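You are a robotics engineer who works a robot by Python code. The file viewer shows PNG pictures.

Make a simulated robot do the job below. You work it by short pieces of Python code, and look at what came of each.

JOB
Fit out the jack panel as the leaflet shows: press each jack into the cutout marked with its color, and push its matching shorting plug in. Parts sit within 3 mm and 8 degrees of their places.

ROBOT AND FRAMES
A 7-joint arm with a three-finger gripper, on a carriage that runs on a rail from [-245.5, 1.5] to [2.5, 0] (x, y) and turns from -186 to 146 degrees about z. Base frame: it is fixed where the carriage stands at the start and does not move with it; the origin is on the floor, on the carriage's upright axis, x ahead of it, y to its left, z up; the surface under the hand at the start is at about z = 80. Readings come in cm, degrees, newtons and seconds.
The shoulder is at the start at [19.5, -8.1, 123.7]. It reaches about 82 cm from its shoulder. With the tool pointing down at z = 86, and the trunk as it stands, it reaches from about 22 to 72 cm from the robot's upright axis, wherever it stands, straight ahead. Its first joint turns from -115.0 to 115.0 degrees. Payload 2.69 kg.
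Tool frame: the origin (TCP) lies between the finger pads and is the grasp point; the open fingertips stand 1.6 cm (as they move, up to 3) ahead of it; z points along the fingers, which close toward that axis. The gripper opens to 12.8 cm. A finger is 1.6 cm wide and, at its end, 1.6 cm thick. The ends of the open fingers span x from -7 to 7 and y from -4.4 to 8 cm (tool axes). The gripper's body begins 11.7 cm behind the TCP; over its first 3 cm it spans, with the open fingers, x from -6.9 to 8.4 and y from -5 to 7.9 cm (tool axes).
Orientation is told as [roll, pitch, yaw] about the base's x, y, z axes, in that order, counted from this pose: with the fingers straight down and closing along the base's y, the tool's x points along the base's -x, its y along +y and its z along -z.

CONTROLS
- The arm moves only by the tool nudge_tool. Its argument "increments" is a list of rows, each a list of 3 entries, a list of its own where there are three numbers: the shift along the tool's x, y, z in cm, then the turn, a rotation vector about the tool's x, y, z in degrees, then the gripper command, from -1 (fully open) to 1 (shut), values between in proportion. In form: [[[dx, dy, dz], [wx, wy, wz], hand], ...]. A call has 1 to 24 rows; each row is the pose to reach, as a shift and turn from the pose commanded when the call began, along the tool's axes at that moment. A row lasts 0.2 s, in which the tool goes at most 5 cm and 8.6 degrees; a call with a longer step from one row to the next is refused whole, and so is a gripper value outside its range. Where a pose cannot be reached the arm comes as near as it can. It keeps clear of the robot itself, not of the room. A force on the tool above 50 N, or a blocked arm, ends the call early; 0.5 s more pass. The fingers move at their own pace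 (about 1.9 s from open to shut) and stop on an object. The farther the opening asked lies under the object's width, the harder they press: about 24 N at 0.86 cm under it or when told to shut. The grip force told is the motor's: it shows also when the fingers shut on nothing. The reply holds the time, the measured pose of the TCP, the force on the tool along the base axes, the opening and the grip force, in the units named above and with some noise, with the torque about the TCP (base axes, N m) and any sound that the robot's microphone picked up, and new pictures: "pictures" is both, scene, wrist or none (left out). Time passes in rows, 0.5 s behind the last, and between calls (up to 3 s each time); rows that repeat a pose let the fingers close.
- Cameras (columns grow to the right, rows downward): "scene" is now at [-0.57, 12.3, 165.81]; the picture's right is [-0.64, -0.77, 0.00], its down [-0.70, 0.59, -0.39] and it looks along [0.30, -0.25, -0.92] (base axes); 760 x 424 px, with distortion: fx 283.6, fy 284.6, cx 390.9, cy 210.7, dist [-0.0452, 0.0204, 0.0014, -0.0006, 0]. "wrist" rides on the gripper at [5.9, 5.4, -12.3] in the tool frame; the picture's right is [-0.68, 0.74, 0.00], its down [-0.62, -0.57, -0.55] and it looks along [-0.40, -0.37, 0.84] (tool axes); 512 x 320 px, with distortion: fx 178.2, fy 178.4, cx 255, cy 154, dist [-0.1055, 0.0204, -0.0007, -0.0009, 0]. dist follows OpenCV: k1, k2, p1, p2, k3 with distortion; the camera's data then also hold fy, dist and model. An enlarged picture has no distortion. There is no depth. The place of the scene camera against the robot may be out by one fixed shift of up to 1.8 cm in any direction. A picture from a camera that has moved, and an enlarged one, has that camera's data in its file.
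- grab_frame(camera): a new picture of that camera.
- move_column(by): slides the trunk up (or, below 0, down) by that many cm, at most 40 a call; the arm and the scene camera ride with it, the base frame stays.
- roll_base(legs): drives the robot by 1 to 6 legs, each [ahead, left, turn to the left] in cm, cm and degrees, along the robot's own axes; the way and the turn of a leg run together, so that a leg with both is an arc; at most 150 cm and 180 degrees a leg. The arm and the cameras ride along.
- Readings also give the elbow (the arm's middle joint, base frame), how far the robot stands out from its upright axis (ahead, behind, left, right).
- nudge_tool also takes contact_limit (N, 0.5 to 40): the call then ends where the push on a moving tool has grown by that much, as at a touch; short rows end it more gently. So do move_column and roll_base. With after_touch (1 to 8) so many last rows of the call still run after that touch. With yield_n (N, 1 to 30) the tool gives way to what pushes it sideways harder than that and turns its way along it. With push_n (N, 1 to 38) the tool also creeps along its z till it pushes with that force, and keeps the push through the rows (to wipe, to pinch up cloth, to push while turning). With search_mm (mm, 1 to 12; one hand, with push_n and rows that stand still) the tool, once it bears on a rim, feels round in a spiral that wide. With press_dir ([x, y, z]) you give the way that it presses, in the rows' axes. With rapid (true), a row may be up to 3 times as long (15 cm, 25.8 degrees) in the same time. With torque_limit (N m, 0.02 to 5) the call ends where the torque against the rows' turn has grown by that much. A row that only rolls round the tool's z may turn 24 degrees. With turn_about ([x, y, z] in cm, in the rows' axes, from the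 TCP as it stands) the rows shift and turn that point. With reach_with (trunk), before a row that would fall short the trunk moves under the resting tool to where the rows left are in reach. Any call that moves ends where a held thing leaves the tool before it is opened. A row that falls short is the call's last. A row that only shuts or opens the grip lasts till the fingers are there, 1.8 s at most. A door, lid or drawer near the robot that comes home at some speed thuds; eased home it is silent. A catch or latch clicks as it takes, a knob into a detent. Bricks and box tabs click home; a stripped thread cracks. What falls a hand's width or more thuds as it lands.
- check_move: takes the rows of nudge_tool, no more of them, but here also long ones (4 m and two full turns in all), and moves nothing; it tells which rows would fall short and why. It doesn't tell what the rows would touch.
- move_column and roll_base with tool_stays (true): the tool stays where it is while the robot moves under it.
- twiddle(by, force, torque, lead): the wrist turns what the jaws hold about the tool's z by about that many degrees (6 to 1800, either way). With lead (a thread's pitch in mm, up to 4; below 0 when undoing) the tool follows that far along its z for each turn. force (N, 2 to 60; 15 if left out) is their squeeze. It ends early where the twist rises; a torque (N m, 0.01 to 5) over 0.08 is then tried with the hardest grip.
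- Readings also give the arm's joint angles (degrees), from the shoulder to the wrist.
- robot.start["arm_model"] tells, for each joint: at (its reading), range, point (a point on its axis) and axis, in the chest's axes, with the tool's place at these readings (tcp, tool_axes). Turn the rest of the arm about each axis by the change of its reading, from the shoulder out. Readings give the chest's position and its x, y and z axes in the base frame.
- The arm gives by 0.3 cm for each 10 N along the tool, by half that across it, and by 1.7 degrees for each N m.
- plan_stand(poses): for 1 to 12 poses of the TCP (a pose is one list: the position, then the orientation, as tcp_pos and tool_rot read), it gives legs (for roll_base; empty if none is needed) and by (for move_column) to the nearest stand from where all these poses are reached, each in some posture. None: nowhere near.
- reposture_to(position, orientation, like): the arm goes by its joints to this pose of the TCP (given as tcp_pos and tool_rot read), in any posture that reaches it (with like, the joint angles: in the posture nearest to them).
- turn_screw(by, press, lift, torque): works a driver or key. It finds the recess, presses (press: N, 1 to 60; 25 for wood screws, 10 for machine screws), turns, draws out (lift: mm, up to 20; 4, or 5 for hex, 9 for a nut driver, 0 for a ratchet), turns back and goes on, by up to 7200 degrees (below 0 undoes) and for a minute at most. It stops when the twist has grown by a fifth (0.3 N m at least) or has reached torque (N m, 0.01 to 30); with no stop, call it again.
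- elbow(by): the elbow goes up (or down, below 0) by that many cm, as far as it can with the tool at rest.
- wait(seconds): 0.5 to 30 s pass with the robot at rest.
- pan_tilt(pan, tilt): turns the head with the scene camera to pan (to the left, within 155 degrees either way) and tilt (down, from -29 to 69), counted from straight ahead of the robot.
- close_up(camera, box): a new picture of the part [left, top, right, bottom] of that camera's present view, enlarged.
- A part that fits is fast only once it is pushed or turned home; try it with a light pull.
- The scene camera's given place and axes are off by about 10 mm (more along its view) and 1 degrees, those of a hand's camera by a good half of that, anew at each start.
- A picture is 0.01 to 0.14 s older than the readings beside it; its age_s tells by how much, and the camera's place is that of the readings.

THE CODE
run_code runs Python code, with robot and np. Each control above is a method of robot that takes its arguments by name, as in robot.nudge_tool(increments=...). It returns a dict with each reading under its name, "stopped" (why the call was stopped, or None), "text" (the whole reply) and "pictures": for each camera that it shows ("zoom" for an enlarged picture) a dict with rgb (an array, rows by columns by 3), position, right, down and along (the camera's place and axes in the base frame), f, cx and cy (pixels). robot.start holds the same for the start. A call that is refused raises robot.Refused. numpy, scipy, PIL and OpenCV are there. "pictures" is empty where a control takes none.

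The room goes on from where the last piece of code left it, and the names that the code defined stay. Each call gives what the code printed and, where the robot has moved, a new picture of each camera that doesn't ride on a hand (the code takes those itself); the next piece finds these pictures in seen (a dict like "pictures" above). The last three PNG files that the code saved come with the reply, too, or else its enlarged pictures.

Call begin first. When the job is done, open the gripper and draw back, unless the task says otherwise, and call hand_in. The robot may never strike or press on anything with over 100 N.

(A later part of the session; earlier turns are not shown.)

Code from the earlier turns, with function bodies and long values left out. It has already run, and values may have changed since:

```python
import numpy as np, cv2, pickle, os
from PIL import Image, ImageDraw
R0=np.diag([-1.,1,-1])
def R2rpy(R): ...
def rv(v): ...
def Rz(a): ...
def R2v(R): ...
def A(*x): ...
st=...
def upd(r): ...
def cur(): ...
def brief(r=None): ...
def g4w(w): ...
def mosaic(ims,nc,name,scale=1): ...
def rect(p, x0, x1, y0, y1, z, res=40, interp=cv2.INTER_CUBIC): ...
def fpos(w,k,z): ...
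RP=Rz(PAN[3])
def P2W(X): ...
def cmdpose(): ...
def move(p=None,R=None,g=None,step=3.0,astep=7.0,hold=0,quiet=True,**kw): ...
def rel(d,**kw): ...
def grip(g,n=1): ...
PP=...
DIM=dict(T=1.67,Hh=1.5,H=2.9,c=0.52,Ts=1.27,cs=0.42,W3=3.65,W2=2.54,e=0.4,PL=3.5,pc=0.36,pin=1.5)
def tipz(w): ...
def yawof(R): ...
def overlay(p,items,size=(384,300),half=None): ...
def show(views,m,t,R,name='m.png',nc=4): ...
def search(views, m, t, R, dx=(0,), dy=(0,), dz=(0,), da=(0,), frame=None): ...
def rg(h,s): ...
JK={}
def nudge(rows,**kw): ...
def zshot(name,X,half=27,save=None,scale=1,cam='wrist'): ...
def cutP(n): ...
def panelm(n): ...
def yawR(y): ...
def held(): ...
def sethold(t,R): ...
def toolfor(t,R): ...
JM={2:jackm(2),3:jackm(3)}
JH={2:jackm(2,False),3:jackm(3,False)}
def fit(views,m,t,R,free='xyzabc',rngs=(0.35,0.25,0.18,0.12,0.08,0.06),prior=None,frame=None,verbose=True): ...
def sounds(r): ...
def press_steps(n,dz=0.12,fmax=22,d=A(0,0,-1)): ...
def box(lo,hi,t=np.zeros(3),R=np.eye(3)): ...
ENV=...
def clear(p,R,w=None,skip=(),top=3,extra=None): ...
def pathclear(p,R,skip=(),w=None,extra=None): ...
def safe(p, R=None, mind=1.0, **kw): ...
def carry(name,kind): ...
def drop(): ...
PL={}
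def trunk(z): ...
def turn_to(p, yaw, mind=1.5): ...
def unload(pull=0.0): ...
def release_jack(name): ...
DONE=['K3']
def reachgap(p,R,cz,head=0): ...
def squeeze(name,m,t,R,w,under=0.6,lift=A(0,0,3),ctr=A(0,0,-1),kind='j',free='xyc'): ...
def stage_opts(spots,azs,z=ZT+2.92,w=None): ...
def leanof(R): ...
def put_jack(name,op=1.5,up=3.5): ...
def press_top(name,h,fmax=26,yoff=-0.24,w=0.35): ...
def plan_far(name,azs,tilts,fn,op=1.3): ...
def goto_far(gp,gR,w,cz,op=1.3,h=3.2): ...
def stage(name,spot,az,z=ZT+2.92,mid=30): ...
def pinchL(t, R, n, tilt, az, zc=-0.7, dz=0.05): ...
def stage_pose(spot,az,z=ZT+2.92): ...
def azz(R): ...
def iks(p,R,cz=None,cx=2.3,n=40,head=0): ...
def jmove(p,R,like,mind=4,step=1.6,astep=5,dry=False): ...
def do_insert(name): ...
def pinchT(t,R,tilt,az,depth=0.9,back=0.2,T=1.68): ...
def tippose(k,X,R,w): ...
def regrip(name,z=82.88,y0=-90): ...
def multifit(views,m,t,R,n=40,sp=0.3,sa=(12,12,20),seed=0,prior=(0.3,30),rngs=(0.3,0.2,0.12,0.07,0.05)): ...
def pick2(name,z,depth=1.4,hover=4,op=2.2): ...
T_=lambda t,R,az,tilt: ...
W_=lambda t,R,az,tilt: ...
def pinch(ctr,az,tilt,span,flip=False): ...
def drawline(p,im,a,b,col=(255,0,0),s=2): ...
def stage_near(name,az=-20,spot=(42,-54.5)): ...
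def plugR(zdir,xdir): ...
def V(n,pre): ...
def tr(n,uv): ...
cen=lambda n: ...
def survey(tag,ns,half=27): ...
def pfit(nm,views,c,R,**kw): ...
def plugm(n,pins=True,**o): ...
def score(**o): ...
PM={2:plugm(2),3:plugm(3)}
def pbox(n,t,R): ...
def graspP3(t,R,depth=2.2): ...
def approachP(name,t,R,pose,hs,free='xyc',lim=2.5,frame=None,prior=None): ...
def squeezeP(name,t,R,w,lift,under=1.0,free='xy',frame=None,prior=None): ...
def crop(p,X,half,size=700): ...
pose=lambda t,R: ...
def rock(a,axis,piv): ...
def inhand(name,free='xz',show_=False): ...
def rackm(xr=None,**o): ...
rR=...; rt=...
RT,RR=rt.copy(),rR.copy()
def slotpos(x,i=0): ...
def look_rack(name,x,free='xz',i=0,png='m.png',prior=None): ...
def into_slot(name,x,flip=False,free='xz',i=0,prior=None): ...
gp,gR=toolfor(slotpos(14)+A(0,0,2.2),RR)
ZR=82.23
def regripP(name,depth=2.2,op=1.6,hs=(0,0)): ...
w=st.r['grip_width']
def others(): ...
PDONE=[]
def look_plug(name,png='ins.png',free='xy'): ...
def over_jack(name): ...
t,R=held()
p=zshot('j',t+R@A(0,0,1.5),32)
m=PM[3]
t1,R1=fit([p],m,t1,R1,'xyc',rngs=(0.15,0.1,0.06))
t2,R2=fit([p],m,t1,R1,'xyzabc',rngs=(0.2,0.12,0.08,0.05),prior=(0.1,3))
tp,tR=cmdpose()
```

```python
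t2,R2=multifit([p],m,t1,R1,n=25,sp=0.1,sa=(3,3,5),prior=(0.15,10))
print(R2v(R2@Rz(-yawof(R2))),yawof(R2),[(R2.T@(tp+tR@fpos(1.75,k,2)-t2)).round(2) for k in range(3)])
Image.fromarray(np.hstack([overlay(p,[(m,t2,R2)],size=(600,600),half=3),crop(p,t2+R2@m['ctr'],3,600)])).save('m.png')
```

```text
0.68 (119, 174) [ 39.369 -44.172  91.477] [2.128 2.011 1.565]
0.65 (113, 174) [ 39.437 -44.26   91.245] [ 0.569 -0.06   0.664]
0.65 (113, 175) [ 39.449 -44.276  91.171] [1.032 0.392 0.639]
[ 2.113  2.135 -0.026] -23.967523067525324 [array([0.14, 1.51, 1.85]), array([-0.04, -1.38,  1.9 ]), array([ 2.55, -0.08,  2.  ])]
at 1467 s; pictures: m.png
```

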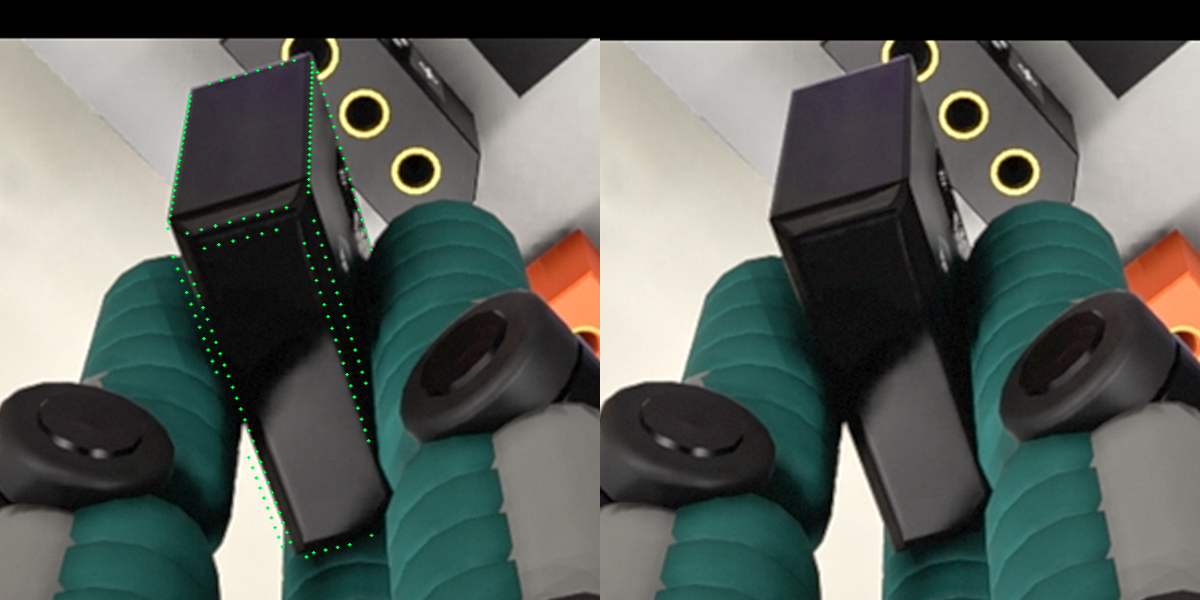

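```python
t1,R1=fit([p],m,t1,Rz(-23.3),'xy',rngs=(0.15,0.1,0.06)); sethold(t1,R1); carry('J3','p'); st.lock=False
gp,gR=toolfor(slotpos(14)+A(0,0,2.2),RR); safe(A(gp[0],gp[1],96),gR); safe(gp,gR,mind=0.3); move(hold=1)
h=into_slot('J3',14,free='xy'); w=st.r['grip_width']; grip(g4w(w+0.4),2); grip(g4w(w+2.2)); drop()
t,R=PL['J3']; p=zshot('h',t+A(0,0,1.3),27); t,R=fit([p],m,A(t[0],t[1],ZR),R,'xy'); PL['J3']=(t,R); show([p],m,t,R,'g.png')
```

```text
fit [ 39.452 -44.231  91.248] rot [0. 0. 0.] yaw -23.3 inl (114, 173)
fit [ 13.922 -36.082  84.414] rot [-0.067  0.039  0.   ] yaw -0.5 inl (125, 171)
fit [ 11.741 -36.108  82.222] rot [ 0.  0. -0.] yaw -0.5 inl (236, 246)
plug vs slot [-0.081  0.046  2.192] rack shift [ 0.002 -0.021  0.009]
fit [ 14.007 -36.13   84.072] rot [-0.  0. -0.] yaw -0.5 inl (123, 170)
fit [ 11.74  -36.115  82.199] rot [0. 0. 0.] yaw -0.5 inl (222, 240)
plug vs slot [0.005 0.005 1.873] rack shift [ 0.002 -0.027 -0.014]
dy 0 height 0.60 [-0.7, 0.7, 0.1]
seated at -0.09 [0.1, 0.5, -0.1]
fit [ 13.932 -36.182  82.23 ] rot [0. 0. 0.] yaw -0.5 inl (151, 235)
at 1486 s; pictures: scene, m.png, g.png
```

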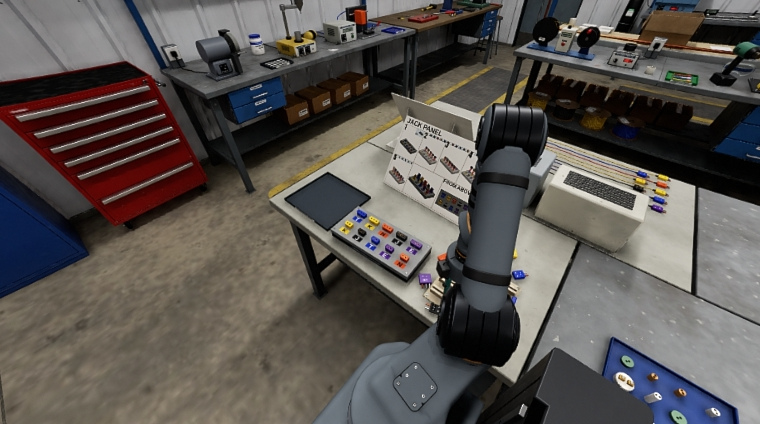

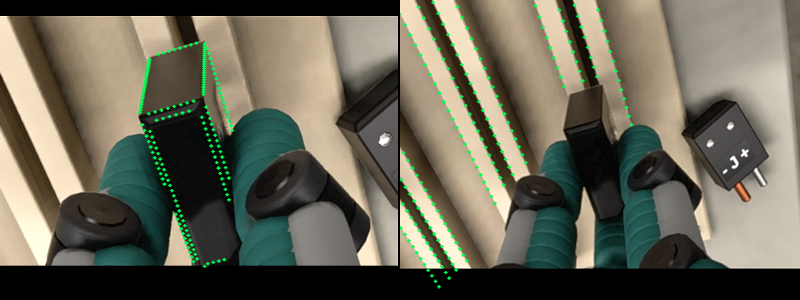

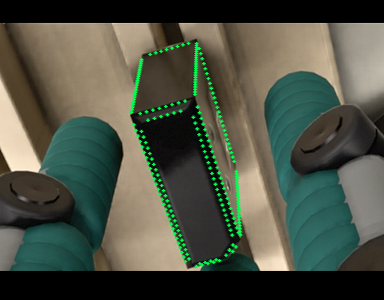

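```python
DIM['bev']=0.15; PM={2:plugm(2),3:plugm(3)}
def graspAB(t,R,n,depth=2.2,flip=False):
    r=(0.635+0.8)/0.866; w=2*(r-0.8); F=R@Rz(180) if flip else R
    x=max(0,DIM['W%d'%n]/2+0.8+0.14-1.5*r)+0.5*r
    gR=F@Rz(30)@R0
    return t+F@A(x,0,DIM['PL']+tipz(w)+0.8-depth)+gR@A(0.07,0.05,0),gR,w
def regripP(name,depth=2.2,hs=(0,0),flip=False,free='xy'):
    t,R=PL[name]; t=A(t[0],t[1],ZR); n=int(name[1]); pose=lambda t,R: graspAB(t,R,n,depth,flip)
    t,R=approachP(name,t,R,pose,hs,free=free); os.remove('m.png')
    if st.r['stopped']: raise RuntimeError('touch')
    gp,gR,w=pose(t,R); move(gp,gR,step=0.3); out=squeezeP(name,t,R,w,A(0,0,2.6),under=1.1)
    if st.fitq[0]<0.45*st.fitq[1] or abs(st.r['grip_width']-w)>0.3: raise RuntimeError('grip doubtful')
    return out
grip(g4w(3.5)); f1,f2=regripP('J3',hs=(0.6,0,0))
pt,pR=over_jack('J3'); brief()
```

```text
fit [ 13.96  -36.167  82.23 ] rot [0. 0. 0.] yaw -0.5 inl (182, 231)
fit [ 13.979 -36.117  82.23 ] rot [0. 0. 0.] yaw -0.5 inl (179, 229)
fit [ 13.935 -36.149  82.23 ] rot [0. 0. 0.] yaw -0.5 inl (188, 229)
grip 1.69 expected 1.71 22.3 [-0.31, 0.04, 0.09]
fit [ 14.014 -36.121  84.83 ] rot [-0. -0.  0.] yaw -0.5 inl (107, 169)
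fit [ 13.998 -36.143  84.838] rot [ 0.404  0.342 -0.001] yaw -1.9 inl (119, 170)
free fit: turn [ 0.397  0.35  -1.387] shift [0.063 0.007 0.008]
hold [0.807 0.49  4.059]
plug in panel frame [-0.021 -0.025  3.967] [-0.009  0.018  0.21 ] jack [0.021 0.009 1.5  ] (93, 162) (240, 283) (55, 78) hold [0.811 0.49  4.059]
plug in panel frame [-0.052  0.03   3.317] [ 0.063  0.013 -0.287] jack [0.028 0.019 1.5  ] (93, 161) (243, 271) (68, 76) hold [0.811 0.49  4.059]
plug in panel frame [0.025 0.072 3.321] [ 0.022 -0.011  0.198] jack [0.028 0.017 1.5  ] (112, 161) (231, 271) (72, 78) hold [0.808 0.49  4.059]
t 1508.5 p [41.59, -44.03, 91.43] rot [0.1, 0.0, 32.6] F [1.1, 0.2, -1.1] T [0.0, -0.01, 0.01] w 1.69 gf 21.8 q [75.2, -30.6, 45.5, 92.5, -12.9, 49.0, -90.1] STOP: None
   >> joints allow a turn about the tool's z of: [280.0, -80.0]
at 1509 s; pictures: scene, g.png, ins.png
```

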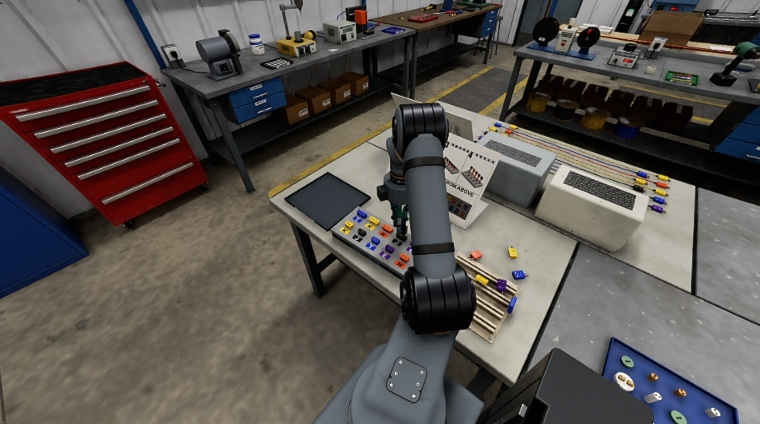

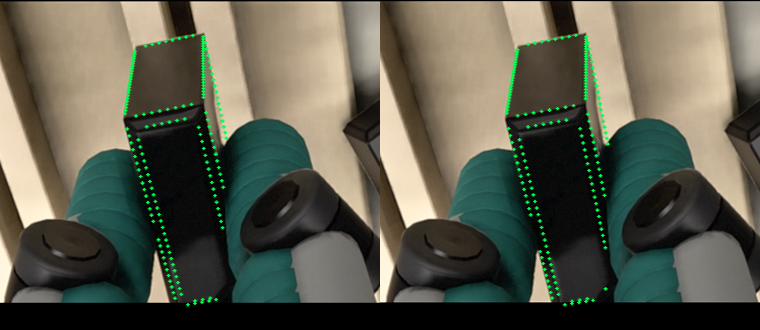

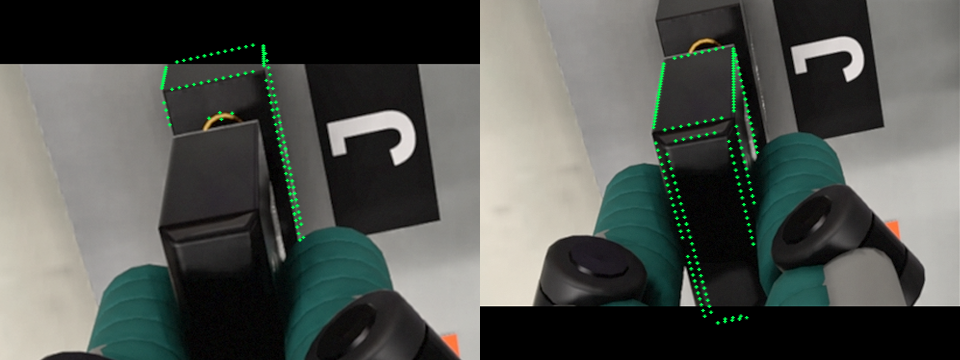

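```python
move(*toolfor(pt+pR@A(0,0,3.3),pR),step=0.4,hold=1)
r=move(*toolfor(pt+pR@A(0,0,2.2),pR),step=0.08,contact_limit=2.5); h=(held()[0]-pt)@pR[:,2]; print('height %.2f'%h,r['stopped'] is not None,r['ft_force'],r['ft_torque'])
press_steps(4,dz=0.12,fmax=7)
print((cur()[0]+cur()[1]@st.hold[0]-pt)[2])
p=zshot('j',held()[0]+A(0,0,0.5),27,save='z1.png')
```

```text
height 3.04 True [0.5, 1.4, 0.3] [-0.01, 0.0, 0.01]
cmd z 90.89 meas [41.57, -44.11, 91.01] F [0.89 1.4  2.39] T [0.1, -0.04, -0.04] [] 
cmd z 90.77 meas [41.61, -44.06, 90.68] F [1.74 1.31 2.01] T [0.03, -0.08, 0.05] [] 
cmd z 90.65 meas [41.6, -44.07, 90.63] F [1.78 0.85 4.  ] T [0.03, -0.07, 0.03] [] 
cmd z 90.53 meas [41.56, -44.04, 90.56] F [2.4  0.99 4.42] T [0.07, -0.08, 0.06] [] 
2.5832247521746865
at 1514 s; pictures: scene, z1.png
```

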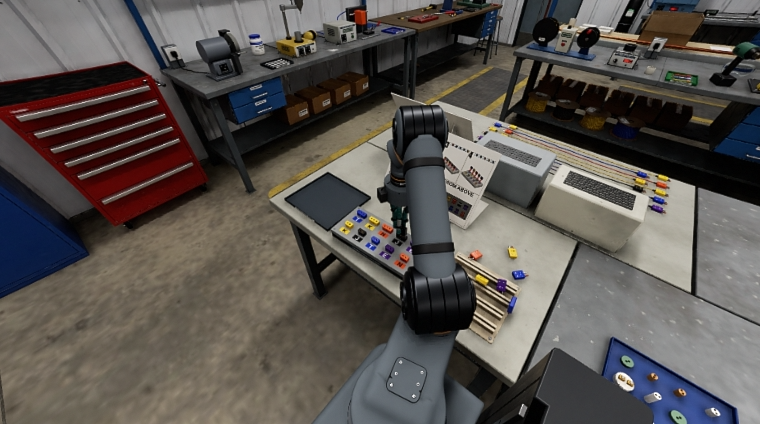

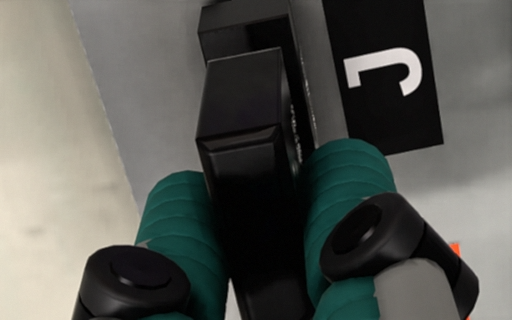

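```python
def push_plug(name,pt,fmax=26):
    log=[]; snd=[]
    for i in range(26):
        F=np.array(st.r.get('mean force',st.r['ft_force'])); d=A(0,0,-0.16); d[:2]=np.clip(F[:2]*0.015*(abs(F[:2])>0.8),-0.04,0.04)
        p0,Rs=cmdpose(); r=nudge([[list(map(float,Rs.T@d)),[0,0,0],st.grip]]*3); F=np.array(r.get('mean force',r['ft_force']))
        h=(cur()[0]+cur()[1]@st.hold[0]-pt)[2]; log.append((round(float(h),2),round(float(F[2]),1))); snd+=sounds(r)
        if F[2]>fmax or r['stopped']: break
    print(log,'side',F[:2],r['ft_torque']); unload(); return h
h=push_plug('J3',pt)
print(inhand('J3'))
p=zshot('j',cur()[0]+cur()[1]@st.hold[0]+A(0,0,0.5),27,save='z1.png')
```

```text
SOUND ['heard: snap'] t 1519.1
[(2.39, 2.6), (2.25, 4.0), (2.28, 5.5), (2.2, 7.2), (2.04, 9.6), (2.0, 10.8), (1.65, 7.3), (1.67, 9.8), (1.67, 14.1), (1.67, 16.4), (1.67, 20.5), (1.67, 23.0), (1.67, 27.2)] side [-0.31  1.1 ] [0.11, 0.2, -0.02]
(array([-0.035,  0.   ,  0.115]), array([0., 0., 0.]), (99, 173))
at 1525 s; pictures: scene, z1.png
```

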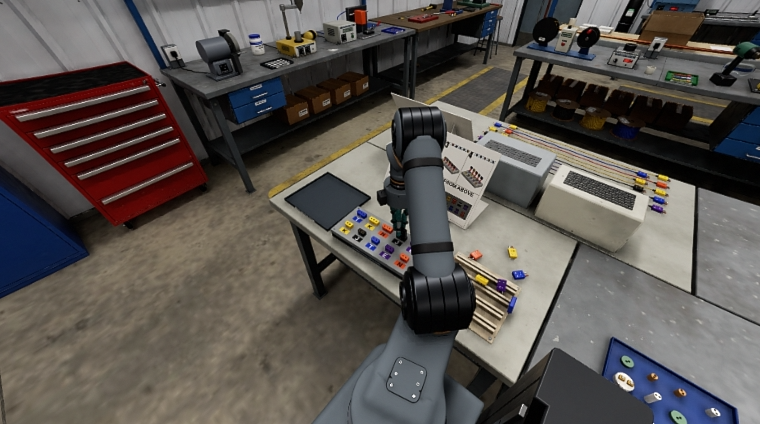

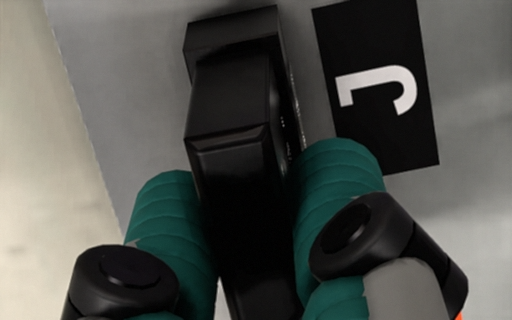

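```python
def push_plug(name,pt,fmax=24):
    log=[]; snap=False
    for i in range(26):
        F=np.array(st.r.get('mean force',st.r['ft_force'])); d=A(0,0,-0.16); d[:2]=np.clip(F[:2]*0.015*(abs(F[:2])>0.8),-0.04,0.04)
        p0,Rs=cmdpose(); r=nudge([[list(map(float,Rs.T@d)),[0,0,0],st.grip]]*3); F=np.array(r.get('mean force',r['ft_force']))
        h=(cur()[0]+cur()[1]@st.hold[0]-pt)[2]; log.append((round(float(h),2),round(float(F[2]),1))); snap|=any('snap' in s for s in sounds(r))
        if F[2]>(15 if snap else fmax) or r['stopped'] or (h>2.7 and F[2]>9): break
    print(log,'side',F[:2]); unload(); return h,snap
def release_plug(name,op=1.0):
    z0=st.r['tcp_pos'][2]; F=unload(3); print('pull test',F,'moved',round(st.r['tcp_pos'][2]-z0,2)); unload()
    grip(g4w(st.r['grip_width']+op),2); st.lock=False; st.cmd=None; drop()
    PL[name]=(P2W(cutP(name)+A(0,0,1.5)),RP); rel([0,0,3.6],step=0.5); grip(g4w(5)); move(hold=1); m=plugm(int(name[1]),pins=False)
    c=P2W(cutP(name)); p=zshot('s',c+A(0,0,2),45); pm=panelm(name); p['occ']=[(m,*PL[name])]+others()
    pt,pR=fit([p],pm,c,RP,'xyzabc',rngs=(0.3,0.2,0.12,0.08,0.06),prior=(0.1,0.2),verbose=False); p['occ']=[]
    t,R=fit([p],m,pt+pR@A(0,0,1.5),pR,'z',rngs=(0.4,0.3,0.2,0.1,0.07),frame=pR,verbose=False); print(name,'plug base over panel %.2f'%((t-pt)@pR[:,2]),st.fitq)
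    Image.fromarray(overlay(p,[(m,t,R)],size=(400,340),half=3.8)).save('seat.png'); PDONE.append(name)
release_plug('J3')
safe(cmdpose()[0]+A(0,0,4),mind=0.3)
name='T3'; t,R=PL[name]; pose=lambda t,R: graspAB(t,R,3,2.1); gp,gR,w=pose(t,R); grip(g4w(w+2.0)); print(clear(gp,gR,w+2,top=4))
turn_to(A(gp[0]+1,gp[1],96),R2rpy(gR)[2]); safe(gp-gR[:,2]*6,gR); brief()
t,R=approachP(name,t,R,pose,(5,3.2),free='xy')
```

```text
pull test [ 0.16  0.34 -3.69] moved 0.0
J3 plug base over panel 1.64 (102, 231)
[(0.86, 'pT3', 'Btip'), (1.02, 'rails', 'Atip'), (2.45, 'pE2', 'Ctip'), (2.52, 'rack', 'Atip')]
t 1544.1 p [1.63, -45.74, 92.34] rot [-4.8, 3.2, -53.6] F [-0.9, 0.9, -0.1] T [0.01, -0.02, 0.01] w 3.71 gf 0.1 q [93.3, 2.3, 29.6, 126.1, -21.1, 28.0, -36.5] STOP: None
   >> joints allow a turn about the tool's z of: [230.0, -140.0]
fit [  0.482 -44.864  82.282] rot [-0.344  5.468  0.013] yaw -83.6 inl (168, 231)
fit [  0.508 -44.834  82.282] rot [-0.344  5.468  0.013] yaw -83.6 inl (173, 231)
at 1547 s; pictures: scene, seat.png, m.png
```

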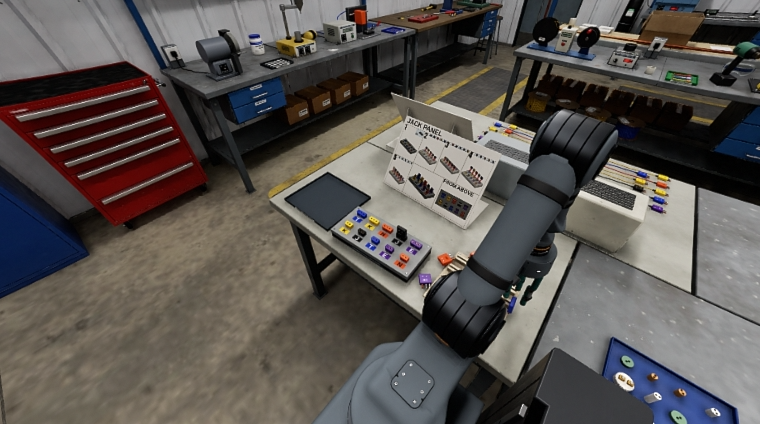

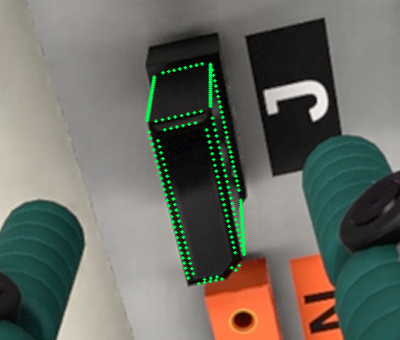

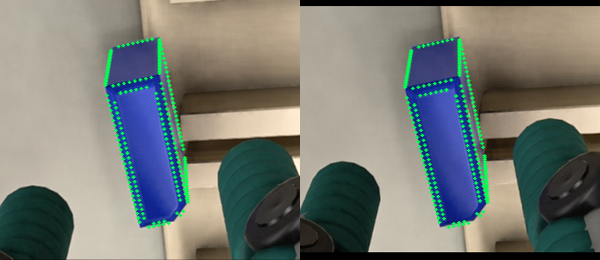

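```python
t,R=approachP(name,t,R,pose,(1.6,0,0),free='xy'); os.remove('m.png')
if not st.r['stopped']:
    move(*pose(t,R)[:2],step=0.3); f1,f2=squeezeP(name,t,R,w,R[:,2]*2.6+A(-0.3,0,0),under=1.1)
```

```text
fit [  0.507 -44.825  82.282] rot [-0.344  5.468  0.013] yaw -83.6 inl (165, 231)
fit [  0.478 -44.846  82.282] rot [-0.344  5.468  0.013] yaw -83.6 inl (159, 228)
fit [  0.471 -44.862  82.282] rot [-0.344  5.468  0.013] yaw -83.6 inl (162, 230)
grip 1.7 expected 1.71 20.9 [-0.15, 0.05, 0.19]
fit [  0.451 -44.819  84.867] rot [-0.344  5.468  0.013] yaw -83.6 inl (93, 177)
fit [  0.45  -44.824  84.87 ] rot [-0.333  4.521  0.004] yaw -84.5 inl (139, 178)
free fit: turn [ 0.943 -0.087 -0.896] shift [-0.019  0.034  0.003]
hold [0.892 0.546 4.159]
at 1555 s; pictures: scene, g.png
```

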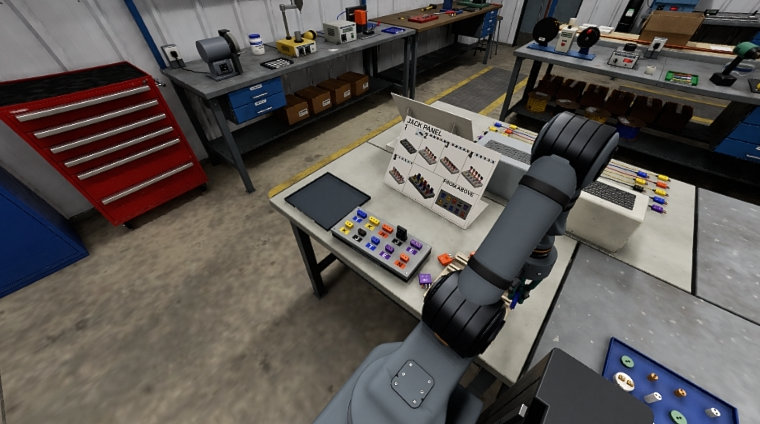

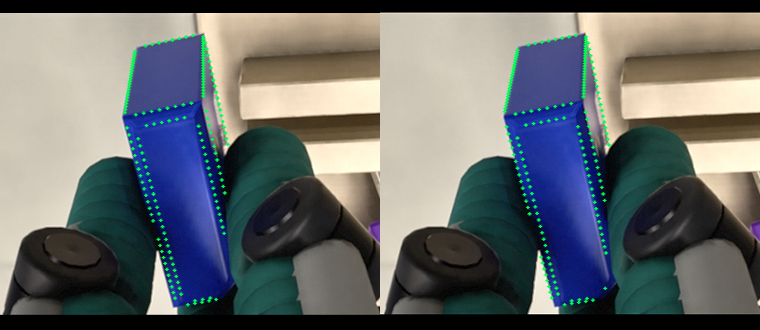

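```python
def halfway(f1,f2):
    sethold((f1[0]+f2[0])/2,f1[1]@rv(R2v(f1[1].T@f2[1])/2))
def insert_plug(name):
    pt,pR=over_jack(name); move(*toolfor(pt+pR@A(0,0,3.3),pR),step=0.4,hold=1)
    offs=[(0,0),(0.1,0),(-0.1,0),(0,0.1),(0,-0.1),(0.1,0.1),(-0.1,-0.1),(0.1,-0.1),(-0.1,0.1),(0.2,0),(-0.2,0),(0,0.2),(0,-0.2)]
    for k,(dx,dy) in enumerate(offs):
        if k: move(*toolfor(pt+pR@A(dx,dy,3.3),pR),step=0.3,hold=1)
        r=move(*toolfor(pt+pR@A(dx,dy,2.3),pR),step=0.08,contact_limit=2.5); h0=(held()[0]-pt)@pR[:,2]
        for i in range(4):
            if h0<2.6: break
            p0,Rs=cmdpose(); r=nudge([[list(map(float,Rs.T@A(0,0,-0.12))),[0,0,0],st.grip]]*3); F=np.array(r['mean force'])
            if F[2]>5.5: break
        F=np.array(st.r.get('mean force',st.r['ft_force'])); h=(cur()[0]+cur()[1]@st.hold[0]-pt)[2]; hc=(held()[0]-pt)[2]+F[2]*0.045
        print('try',(dx,dy),'first touch %.2f now %.2f %.2f'%(h0,h,hc),F)
        if h0<2.6 or (h0-(h+hc)/2>0.2): break
        move(*toolfor(pt+pR@A(dx,dy,3.35),pR),step=0.3)
    else: print('NOT FOUND'); return False
    h,snap=push_plug(name,pt)
    if snap: release_plug(name)
    return snap
halfway(f1,f2); rel([0,0,3],step=0.6); safe(cmdpose()[0]+A(3,1,4),yawR(-53))
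print(insert_plug('T3'))
```

```text
plug in panel frame [-0.192  0.043  3.915] [ 0.11  -0.052  0.103] jack [-0.01   0.021  1.5  ] (144, 167) (242, 251) (54, 73) hold [0.902 0.547 4.157]
plug in panel frame [ 0.013 -0.104  3.276] [-0.042  0.032  0.059] jack [-0.009  0.029  1.5  ] (143, 163) (239, 247) (65, 78) hold [0.897 0.548 4.157]
plug in panel frame [ 0.03  -0.011  3.286] [-0.042 -0.009  0.072] jack [-0.014  0.036  1.5  ] (134, 163) (242, 248) (69, 83) hold [0.893 0.545 4.157]
try (0, 0) first touch 2.84 now 2.57 2.48 [-0.31 -0.05  2.61]
   SOUND ['heard: snap'] t 1589.0
[(2.36, 2.6), (2.33, 4.3), (2.25, 5.5), (2.14, 7.5), (1.98, 9.4), (1.79, 8.8), (1.67, 7.5), (1.66, 10.2), (1.66, 14.4), (1.65, 16.4)] side [0.15 0.3 ]
pull test [ 0.4  -0.36 -2.77] moved 0.0
T3 plug base over panel 1.43 (101, 231)
True
at 1599 s; pictures: scene, ins.png, seat.png
```

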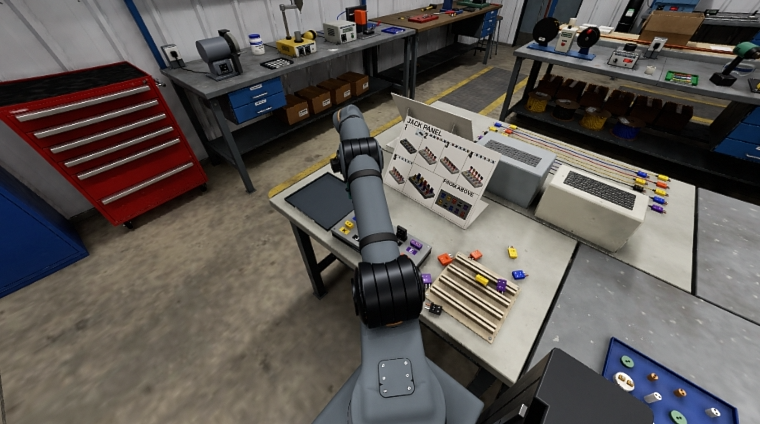

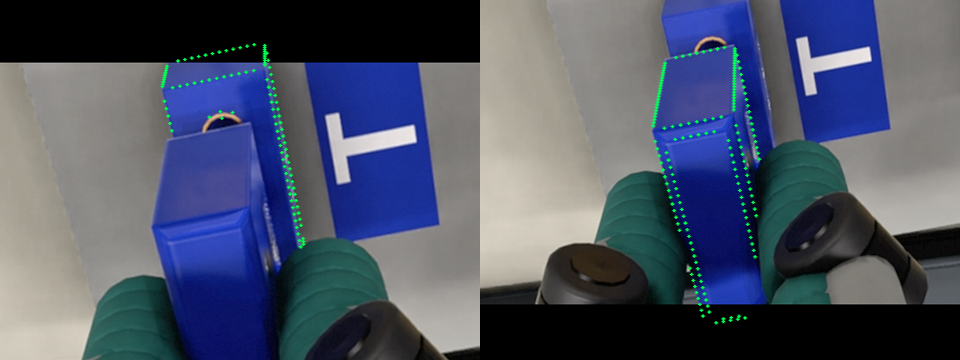

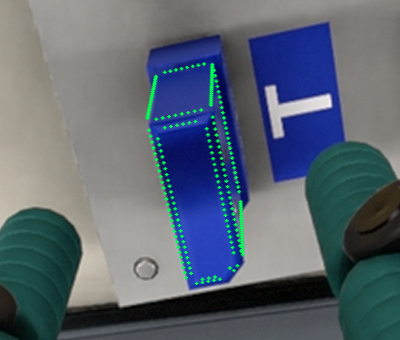

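```python
def robx(): return st.r['robot x, y, heading'][0]
def carriage(x,**kw):
    d=x-robx()
    if abs(d)<0.5: return
    if not kw.get('tool_stays'):
        c=pathclear(cmdpose()[0]+A(d,0,0),cmdpose()[1],st.skip,extra=st.extra)
        if c[0]<4: raise RuntimeError('carriage move too near %s'%(c,))
    r=upd(robot.roll_base(legs=[[d,0,0]],**kw)); st.cmd=None
    if r['stopped'] or sounds(r): brief(r)
    print('carriage',r['robot x, y, heading'],r['chest position'])
src=open('lib7.py').read().replace("p[0]-8.3","p[0]-robx()-6"); i0=src.index('def turn_to'); i1=src.index('def pick3'); exec(src[i0:i1])
safe(cmdpose()[0]+A(0,0,5),mind=0.3); turn_to(A(46,-40,100),-100); carriage(-27)
def pinchWP(t,R,n,zc=2.15,yc=-0.15,aside=-1):
    # across the plug's width, tool along the plug's axis; finger A on the plug's aside*y side
    W=DIM['W%d'%n]; r=(W/2+0.8)/0.866; w=2*(r-0.8); gR=R@(R0 if aside>0 else Rz(180)@R0)
    return t+R@A(0,yc,zc)-gR@A(-0.07,-0.5*r,tipz(w)),gR,w
name='K3'; t,R=PL[name]; pose=lambda t,R: pinchWP(t,R,3); gp,gR,w=pose(t,R); print(leanof(gR),R2rpy(gR),clear(gp,gR,w+1.1,top=4)); print(iks(gp,gR,cx=-27,n=12)); brief()
```

```text
carriage [-27.6, -0.21, -0.2] [-27.34, 0.08, 116.7]
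(np.float64(-89.2899738273395), np.float64(49.52214883275425)) [  49.522    0.169 -179.434] [(0.2, 'rails', 'Ctip'), (0.41, 'pK3', 'Ctip'), (1.39, 'pE2', 'Ctip'), (1.7, 'rack', 'Ctip')]
[array([ 38.,   0.,  61., 132.,  63., -68., 121.]), array([  38.,   -0.,   61.,  132., -154.,   68.,  -97.])]
t 1608.2 p [16.4, -40.18, 100.01] rot [0.2, 0.0, -100.0] F [0.2, -0.7, -0.1] T [0.0, 0.0, 0.01] w 5.04 gf 0.1 q [36.6, 14.1, 33.2, 92.5, -17.0, 63.5, 31.9] STOP: None
at 1608 s; pictures: scene
```

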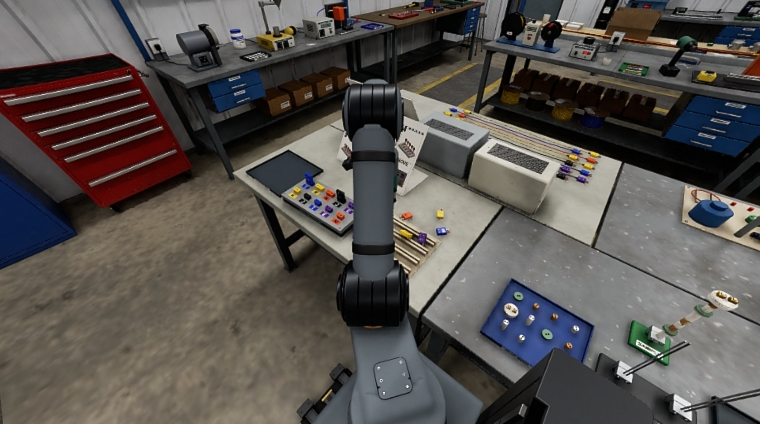

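```python
carriage(-36); sol_=iks(gp,gR,cx=-36,n=12); print(sol_)
like=[q for q in sol_ if q[5]>0][0]
turn_to(A(12,-40,100),-10); grip(g4w(w+1.2))
hov=gp-gR[:,2]*5+A(0,0,6)
jmove(hov,gR,like); brief()
safe(gp-gR[:,2]*4+A(0,0,1),gR)
t,R=approachP(name,t,R,pose,(3.5,2.2),free='xy',frame=R); brief()
```

```text
carriage [-35.57, 0.24, -0.3] [-35.66, 0.29, 116.73]
[array([ 32.,   0.,  62., 113.,  76., -55.,  99.]), array([  32.,   -0.,   62.,  113., -133.,   55., -110.])]
jmove to [  27.    1.   43.  125. -122.   52. -119.] 38 rows, clearance (7.94, 'pK3', 'Ctip')
t 1622.4 p [11.24, -42.75, 95.34] rot [49.4, 0.2, -179.4] F [-0.3, -0.1, -0.2] T [0.0, 0.01, 0.01] w 5.64 gf 0.0 q [42.6, -21.9, 43.1, 123.1, -113.4, 53.2, -121.9] STOP: None
   >> joints allow a turn about the tool's z of: [340.0, -50.0]
fit [ 11.33  -48.657  81.772] rot [-49.518  -0.647  -0.073] yaw 0.6 inl (177, 231)
fit [ 11.334 -48.652  81.767] rot [-49.518  -0.647  -0.073] yaw 0.6 inl (174, 231)
t 1627.1 p [11.29, -44.92, 87.25] rot [49.6, 0.0, -179.5] F [0.9, -0.4, -0.4] T [-0.05, 0.0, 0.01] w 5.64 gf 0.0 q [45.8, -23.4, 59.6, 114.5, -122.8, 55.6, -112.2] STOP: None
   >> joints allow a turn about the tool's z of: [330.0, -60.0]
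at 1627 s; pictures: scene, m.png
```

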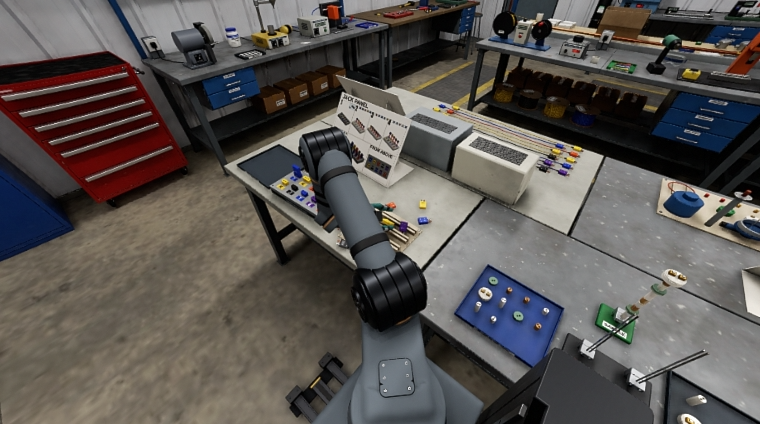

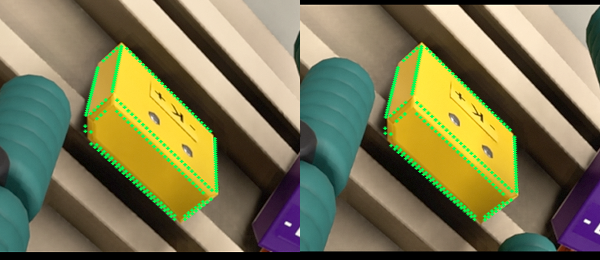

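```python
pose=lambda t,R: pinchWP(t,R,3,zc=2.3,yc=-0.22)
t,R=approachP(name,t,R,pose,(0.8,0),free='xy',frame=R,lim=2); os.remove('m.png')
if st.r['stopped']: rel([0,0,0.12],step=0.2)
f1,f2=squeezeP(name,t,R,w,R[:,2]*1.2+A(0,0,2.6),under=1.0)
```

```text
fit [ 11.32  -48.657  81.772] rot [-49.518  -0.647  -0.073] yaw 0.6 inl (172, 232)
TOUCH
t 1629.7 p [11.51, -46.08, 86.19] rot [49.6, 0.0, -179.5] F [0.1, 0.3, -1.4] T [0.0, -0.01, -0.01] w 5.64 gf 0.2 q [46.6, -22.5, 61.9, 111.7, -123.9, 55.1, -112.7] STOP: stopped in row 3: the force on the tool changed by as much as was asked; the commanded pose now lies on the row's line, as far along as the tool got
   >> joints allow a turn about the tool's z of: [330.0, -60.0]
   >> stopped in row 3: the force on the tool changed by as much as was asked; the commanded pose now lies on the row's line, as far along as the tool got
fit [ 11.274 -48.685  81.804] rot [-49.518  -0.647  -0.073] yaw 0.6 inl (167, 232)
grip 4.25 expected 4.46 19.5 [0.0, 0.46, -0.41]
fit [ 11.339 -47.803  85.22 ] rot [-49.518  -0.647  -0.073] yaw 0.6 inl (112, 175)
fit [ 11.331 -47.795  85.213] rot [-49.013  -0.055  -0.033] yaw -0.0 inl (131, 176)
free fit: turn [ 0.507  0.504 -0.312] shift [ 0.068 -0.037  0.002]
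hold [-0.046 -1.733  4.907]
at 1641 s; pictures: scene, g.png
```

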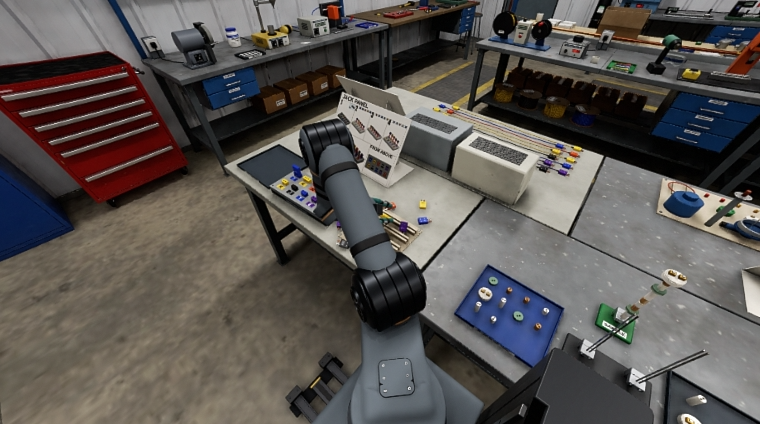

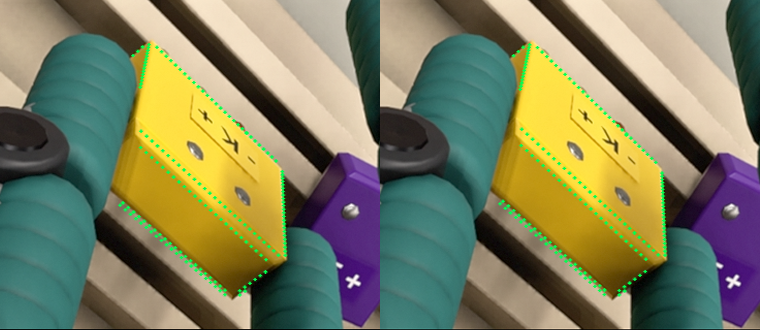

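```python
halfway(f1,f2); safe(cmdpose()[0]+A(0,0,7),mind=0.3)
gp,gR=toolfor(slotpos(14)+A(0,0,2.2),RR@Rz(180)); print(R2rpy(gR))
jmove(gp+A(0,0,8),gR,[40,0,40,90,-15,55,-50]); safe(gp,gR,mind=0.3); move(hold=1)
h=into_slot('K3',14,flip=True,free='xy')
def let_go(name,op=1.4,up=4):
    m=PM[int(name[1])]; w=st.r['grip_width']; t,R=held(); grip(g4w(w+0.4),2); grip(g4w(w+op)); drop(); R=PL[name][1]
    p=zshot('h',t+A(0,0,1.3),27); t,R=fit([p],m,A(t[0],t[1],ZR),R,'xy'); PL[name]=(t,R); show([p],m,t,R,'put.png')
    if st.fitq[0]<0.45*st.fitq[1]: raise RuntimeError('poor fit after letting go')
    if up: rel([0,0,up],step=0.5)
    st.lock=False
def take(name,flip=False):
    t,R=PL[name]; gp,gR,w=graspAB(t,R,int(name[1]),2.2,flip); grip(g4w(w+1.9)); turn_to(gp+A(0,0,5.5),R2rpy(gR)[2],mind=0.8)
    f1,f2=regripP(name,hs=(3.4,1.5,0,0),flip=flip); halfway(f1,f2); return f1,f2
let_go('K3'); safe(cmdpose()[0]+A(0,0,2),mind=0.3); take('K3',flip=True); os.remove('put.png')
```

```text
[ 0.254  0.252 -0.305]
jmove to [ 39.  -2.  37.  93. -16.  59. -54.] 36 rows, clearance (6.45, 'pE2', 'held')
fit [ 13.966 -36.049  84.444] rot [ 0.027 -0.091  0.   ] yaw 179.6 inl (127, 177)
fit [ 11.735 -36.148  82.26 ] rot [0. 0. 0.] yaw -0.3 inl (260, 270)
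plug vs slot [-0.031  0.112  2.184] rack shift [-0.004 -0.06   0.047]
fit [ 13.998 -36.173  84.11 ] rot [ 0. -0. -0.] yaw 179.7 inl (126, 175)
fit [ 11.738 -36.095  82.193] rot [0. 0. 0.] yaw -0.4 inl (261, 267)
plug vs slot [-0.001 -0.06   1.916] rack shift [-0.001 -0.007 -0.019]
dy 0 height 1.69 [0.2, 0.5, 0.7]
dy 0.12 height 0.60 [0.0, 0.1, -0.9]
seated at 0.24 [-0.4, 0.9, 1.9]
fit [ 14.038 -36.043  82.23 ] rot [0. 0. 0.] yaw 179.6 inl (164, 232)
fit [ 14.023 -36.082  82.23 ] rot [0. 0. 0.] yaw 179.6 inl (218, 257)
fit [ 14.08 -36.07  82.23] rot [0. 0. 0.] yaw 179.6 inl (207, 257)
fit [ 13.969 -36.051  82.23 ] rot [0. 0. 0.] yaw 179.6 inl (208, 257)
fit [ 13.999 -36.029  82.23 ] rot [0. 0. 0.] yaw 179.6 inl (205, 256)
grip 1.71 expected 1.71 23.8 [-0.04, 0.06, -0.13]
fit [ 14.051 -36.047  84.83 ] rot [ 0. -0. -0.] yaw 179.6 inl (129, 195)
fit [ 13.996 -36.075  84.831] rot [-0.518  0.824  0.004] yaw 178.6 inl (161, 196)
free fit: turn [ 0.532 -0.816 -0.985] shift [0.002 0.046 0.001]
hold [0.853 0.463 4.059]
at 1691 s; pictures: scene, g.png
```

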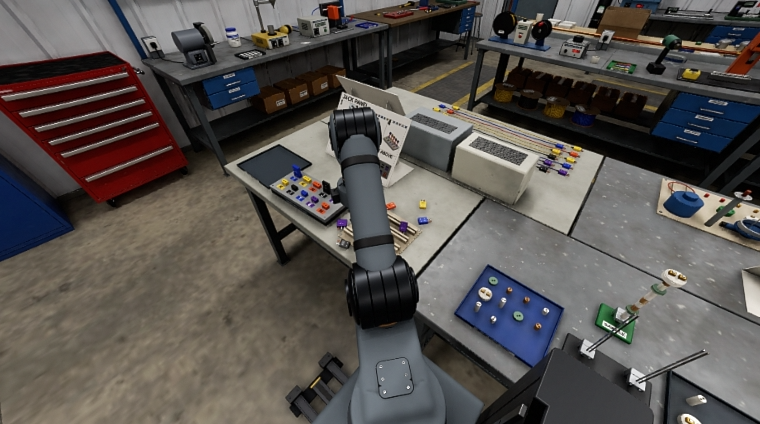

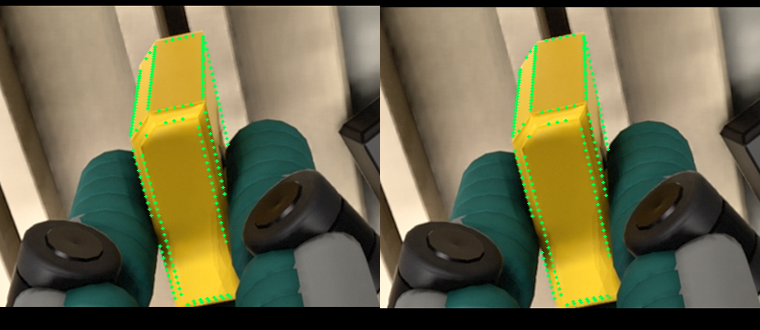

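```python
safe(A(14,-38,100),mind=0.3); carriage(2.5); print(insert_plug('K3')); brief()
```

```text
carriage [1.81, -0.19, -0.5] [2.2, 0.06, 116.67]
plug in panel frame [ 0.111 -0.038  4.047] [ 0.078 -0.099  0.021] jack [ 0.036 -0.056  1.5  ] (129, 182) (273, 296) (42, 81) hold [0.92  0.498 4.058]
plug in panel frame [-0.07   0.002  3.244] [-0.098  0.116 -0.076] jack [-0.054 -0.013  1.5  ] (132, 179) (267, 281) (55, 86) hold [0.918 0.5   4.058]
plug in panel frame [-0.092 -0.009  3.257] [-0.081  0.078 -0.033] jack [-0.055 -0.02   1.5  ] (131, 178) (260, 287) (54, 89) hold [0.919 0.5   4.058]
try (0, 0) first touch 2.76 now 2.44 2.44 [-3.21  0.86  3.49]
   SOUND ['heard: snap'] t 1719.4
[(2.29, 2.6), (2.01, 2.9), (2.09, 5.1), (1.88, 7.1), (1.84, 7.7), (1.82, 10.0), (1.62, 7.8), (1.41, 9.3), (1.4, 10.8), (1.39, 14.8), (1.39, 16.5)] side [-0.88  0.48]
pull test [ 0.33  0.26 -2.69] moved 0.01
K3 plug base over panel 1.71 (214, 257)
True
t 1730.1 p [51.38, -43.58, 93.19] rot [0.2, -0.3, -147.0] F [0.1, 0.0, -0.4] T [-0.03, 0.01, 0.01] w 5.04 gf 0.0 q [23.3, 28.6, 54.7, 67.0, -19.1, 68.4, 76.2] STOP: None
   >> mean force: [0.29, 0.06, 0.28]
   >> joints allow a turn about the tool's z of: [100.0, -260.0]
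at 1730 s; pictures: scene, ins.png, seat.png
```

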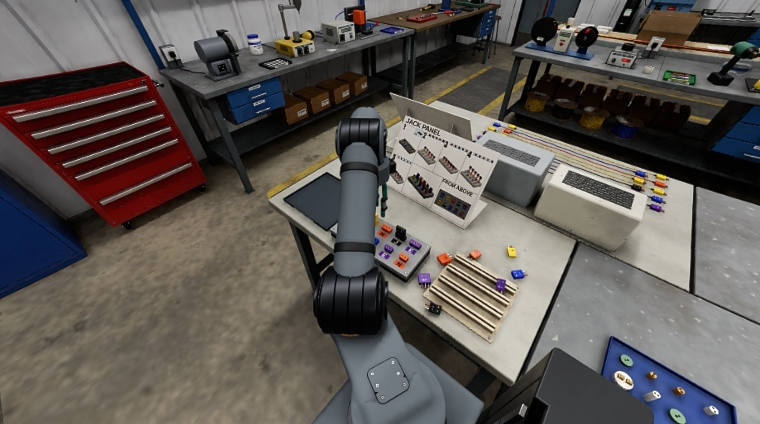

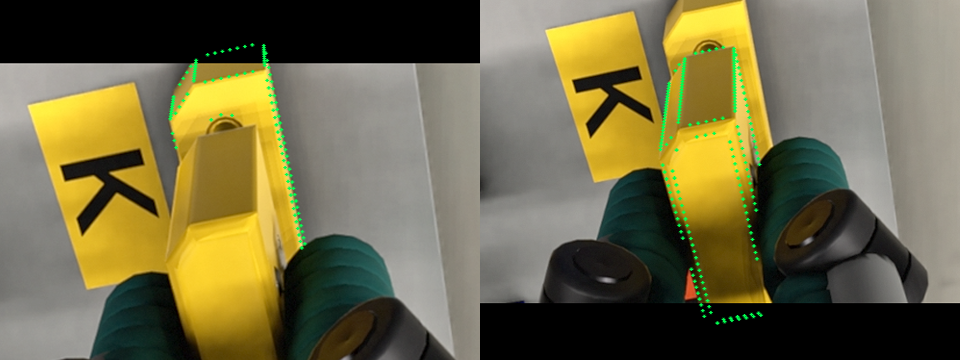

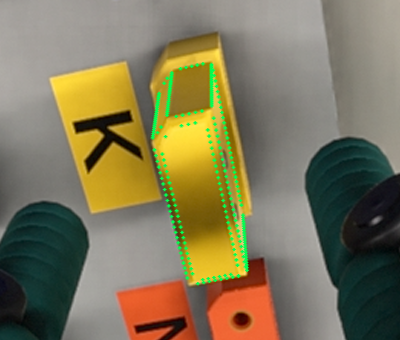

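```python
safe(cmdpose()[0]+A(0,0,4),mind=0.3); grip(-1)
def sv(tag,ns,P,yaw):
    turn_to(A(*P),yaw); move(hold=1)
    for n in ns: zshot(tag+'_'+n,PP[n],27)
sv('ua',['N3','N2','E3'],(24,-50,95),-135); sv('ua',['T2','K2'],(8,-60,94),-135)
sv('ub',['T2','K2'],(6,-61,94),-45); sv('ub',['N3','N2'],(21,-52,94),-45); sv('ub',['E3','J2'],(21,-36,94),-45)
sv('uc',['E3','J2'],(20,-35,94),45); sv('uc',['N3','N2'],(21,-52,94),45); sv('uc',['T2','K2'],(7,-60,94),30)
ims=[rect(st.shots['ub_'+n],PP[n][0]-4,PP[n][0]+4,PP[n][1]-4,PP[n][1]+4,81.2,res=45) for n in ['E3','N3','J2','N2','T2','K2']]
mosaic(ims,3,'m.png')
```

```text
at 1766 s; pictures: scene, m.png
```

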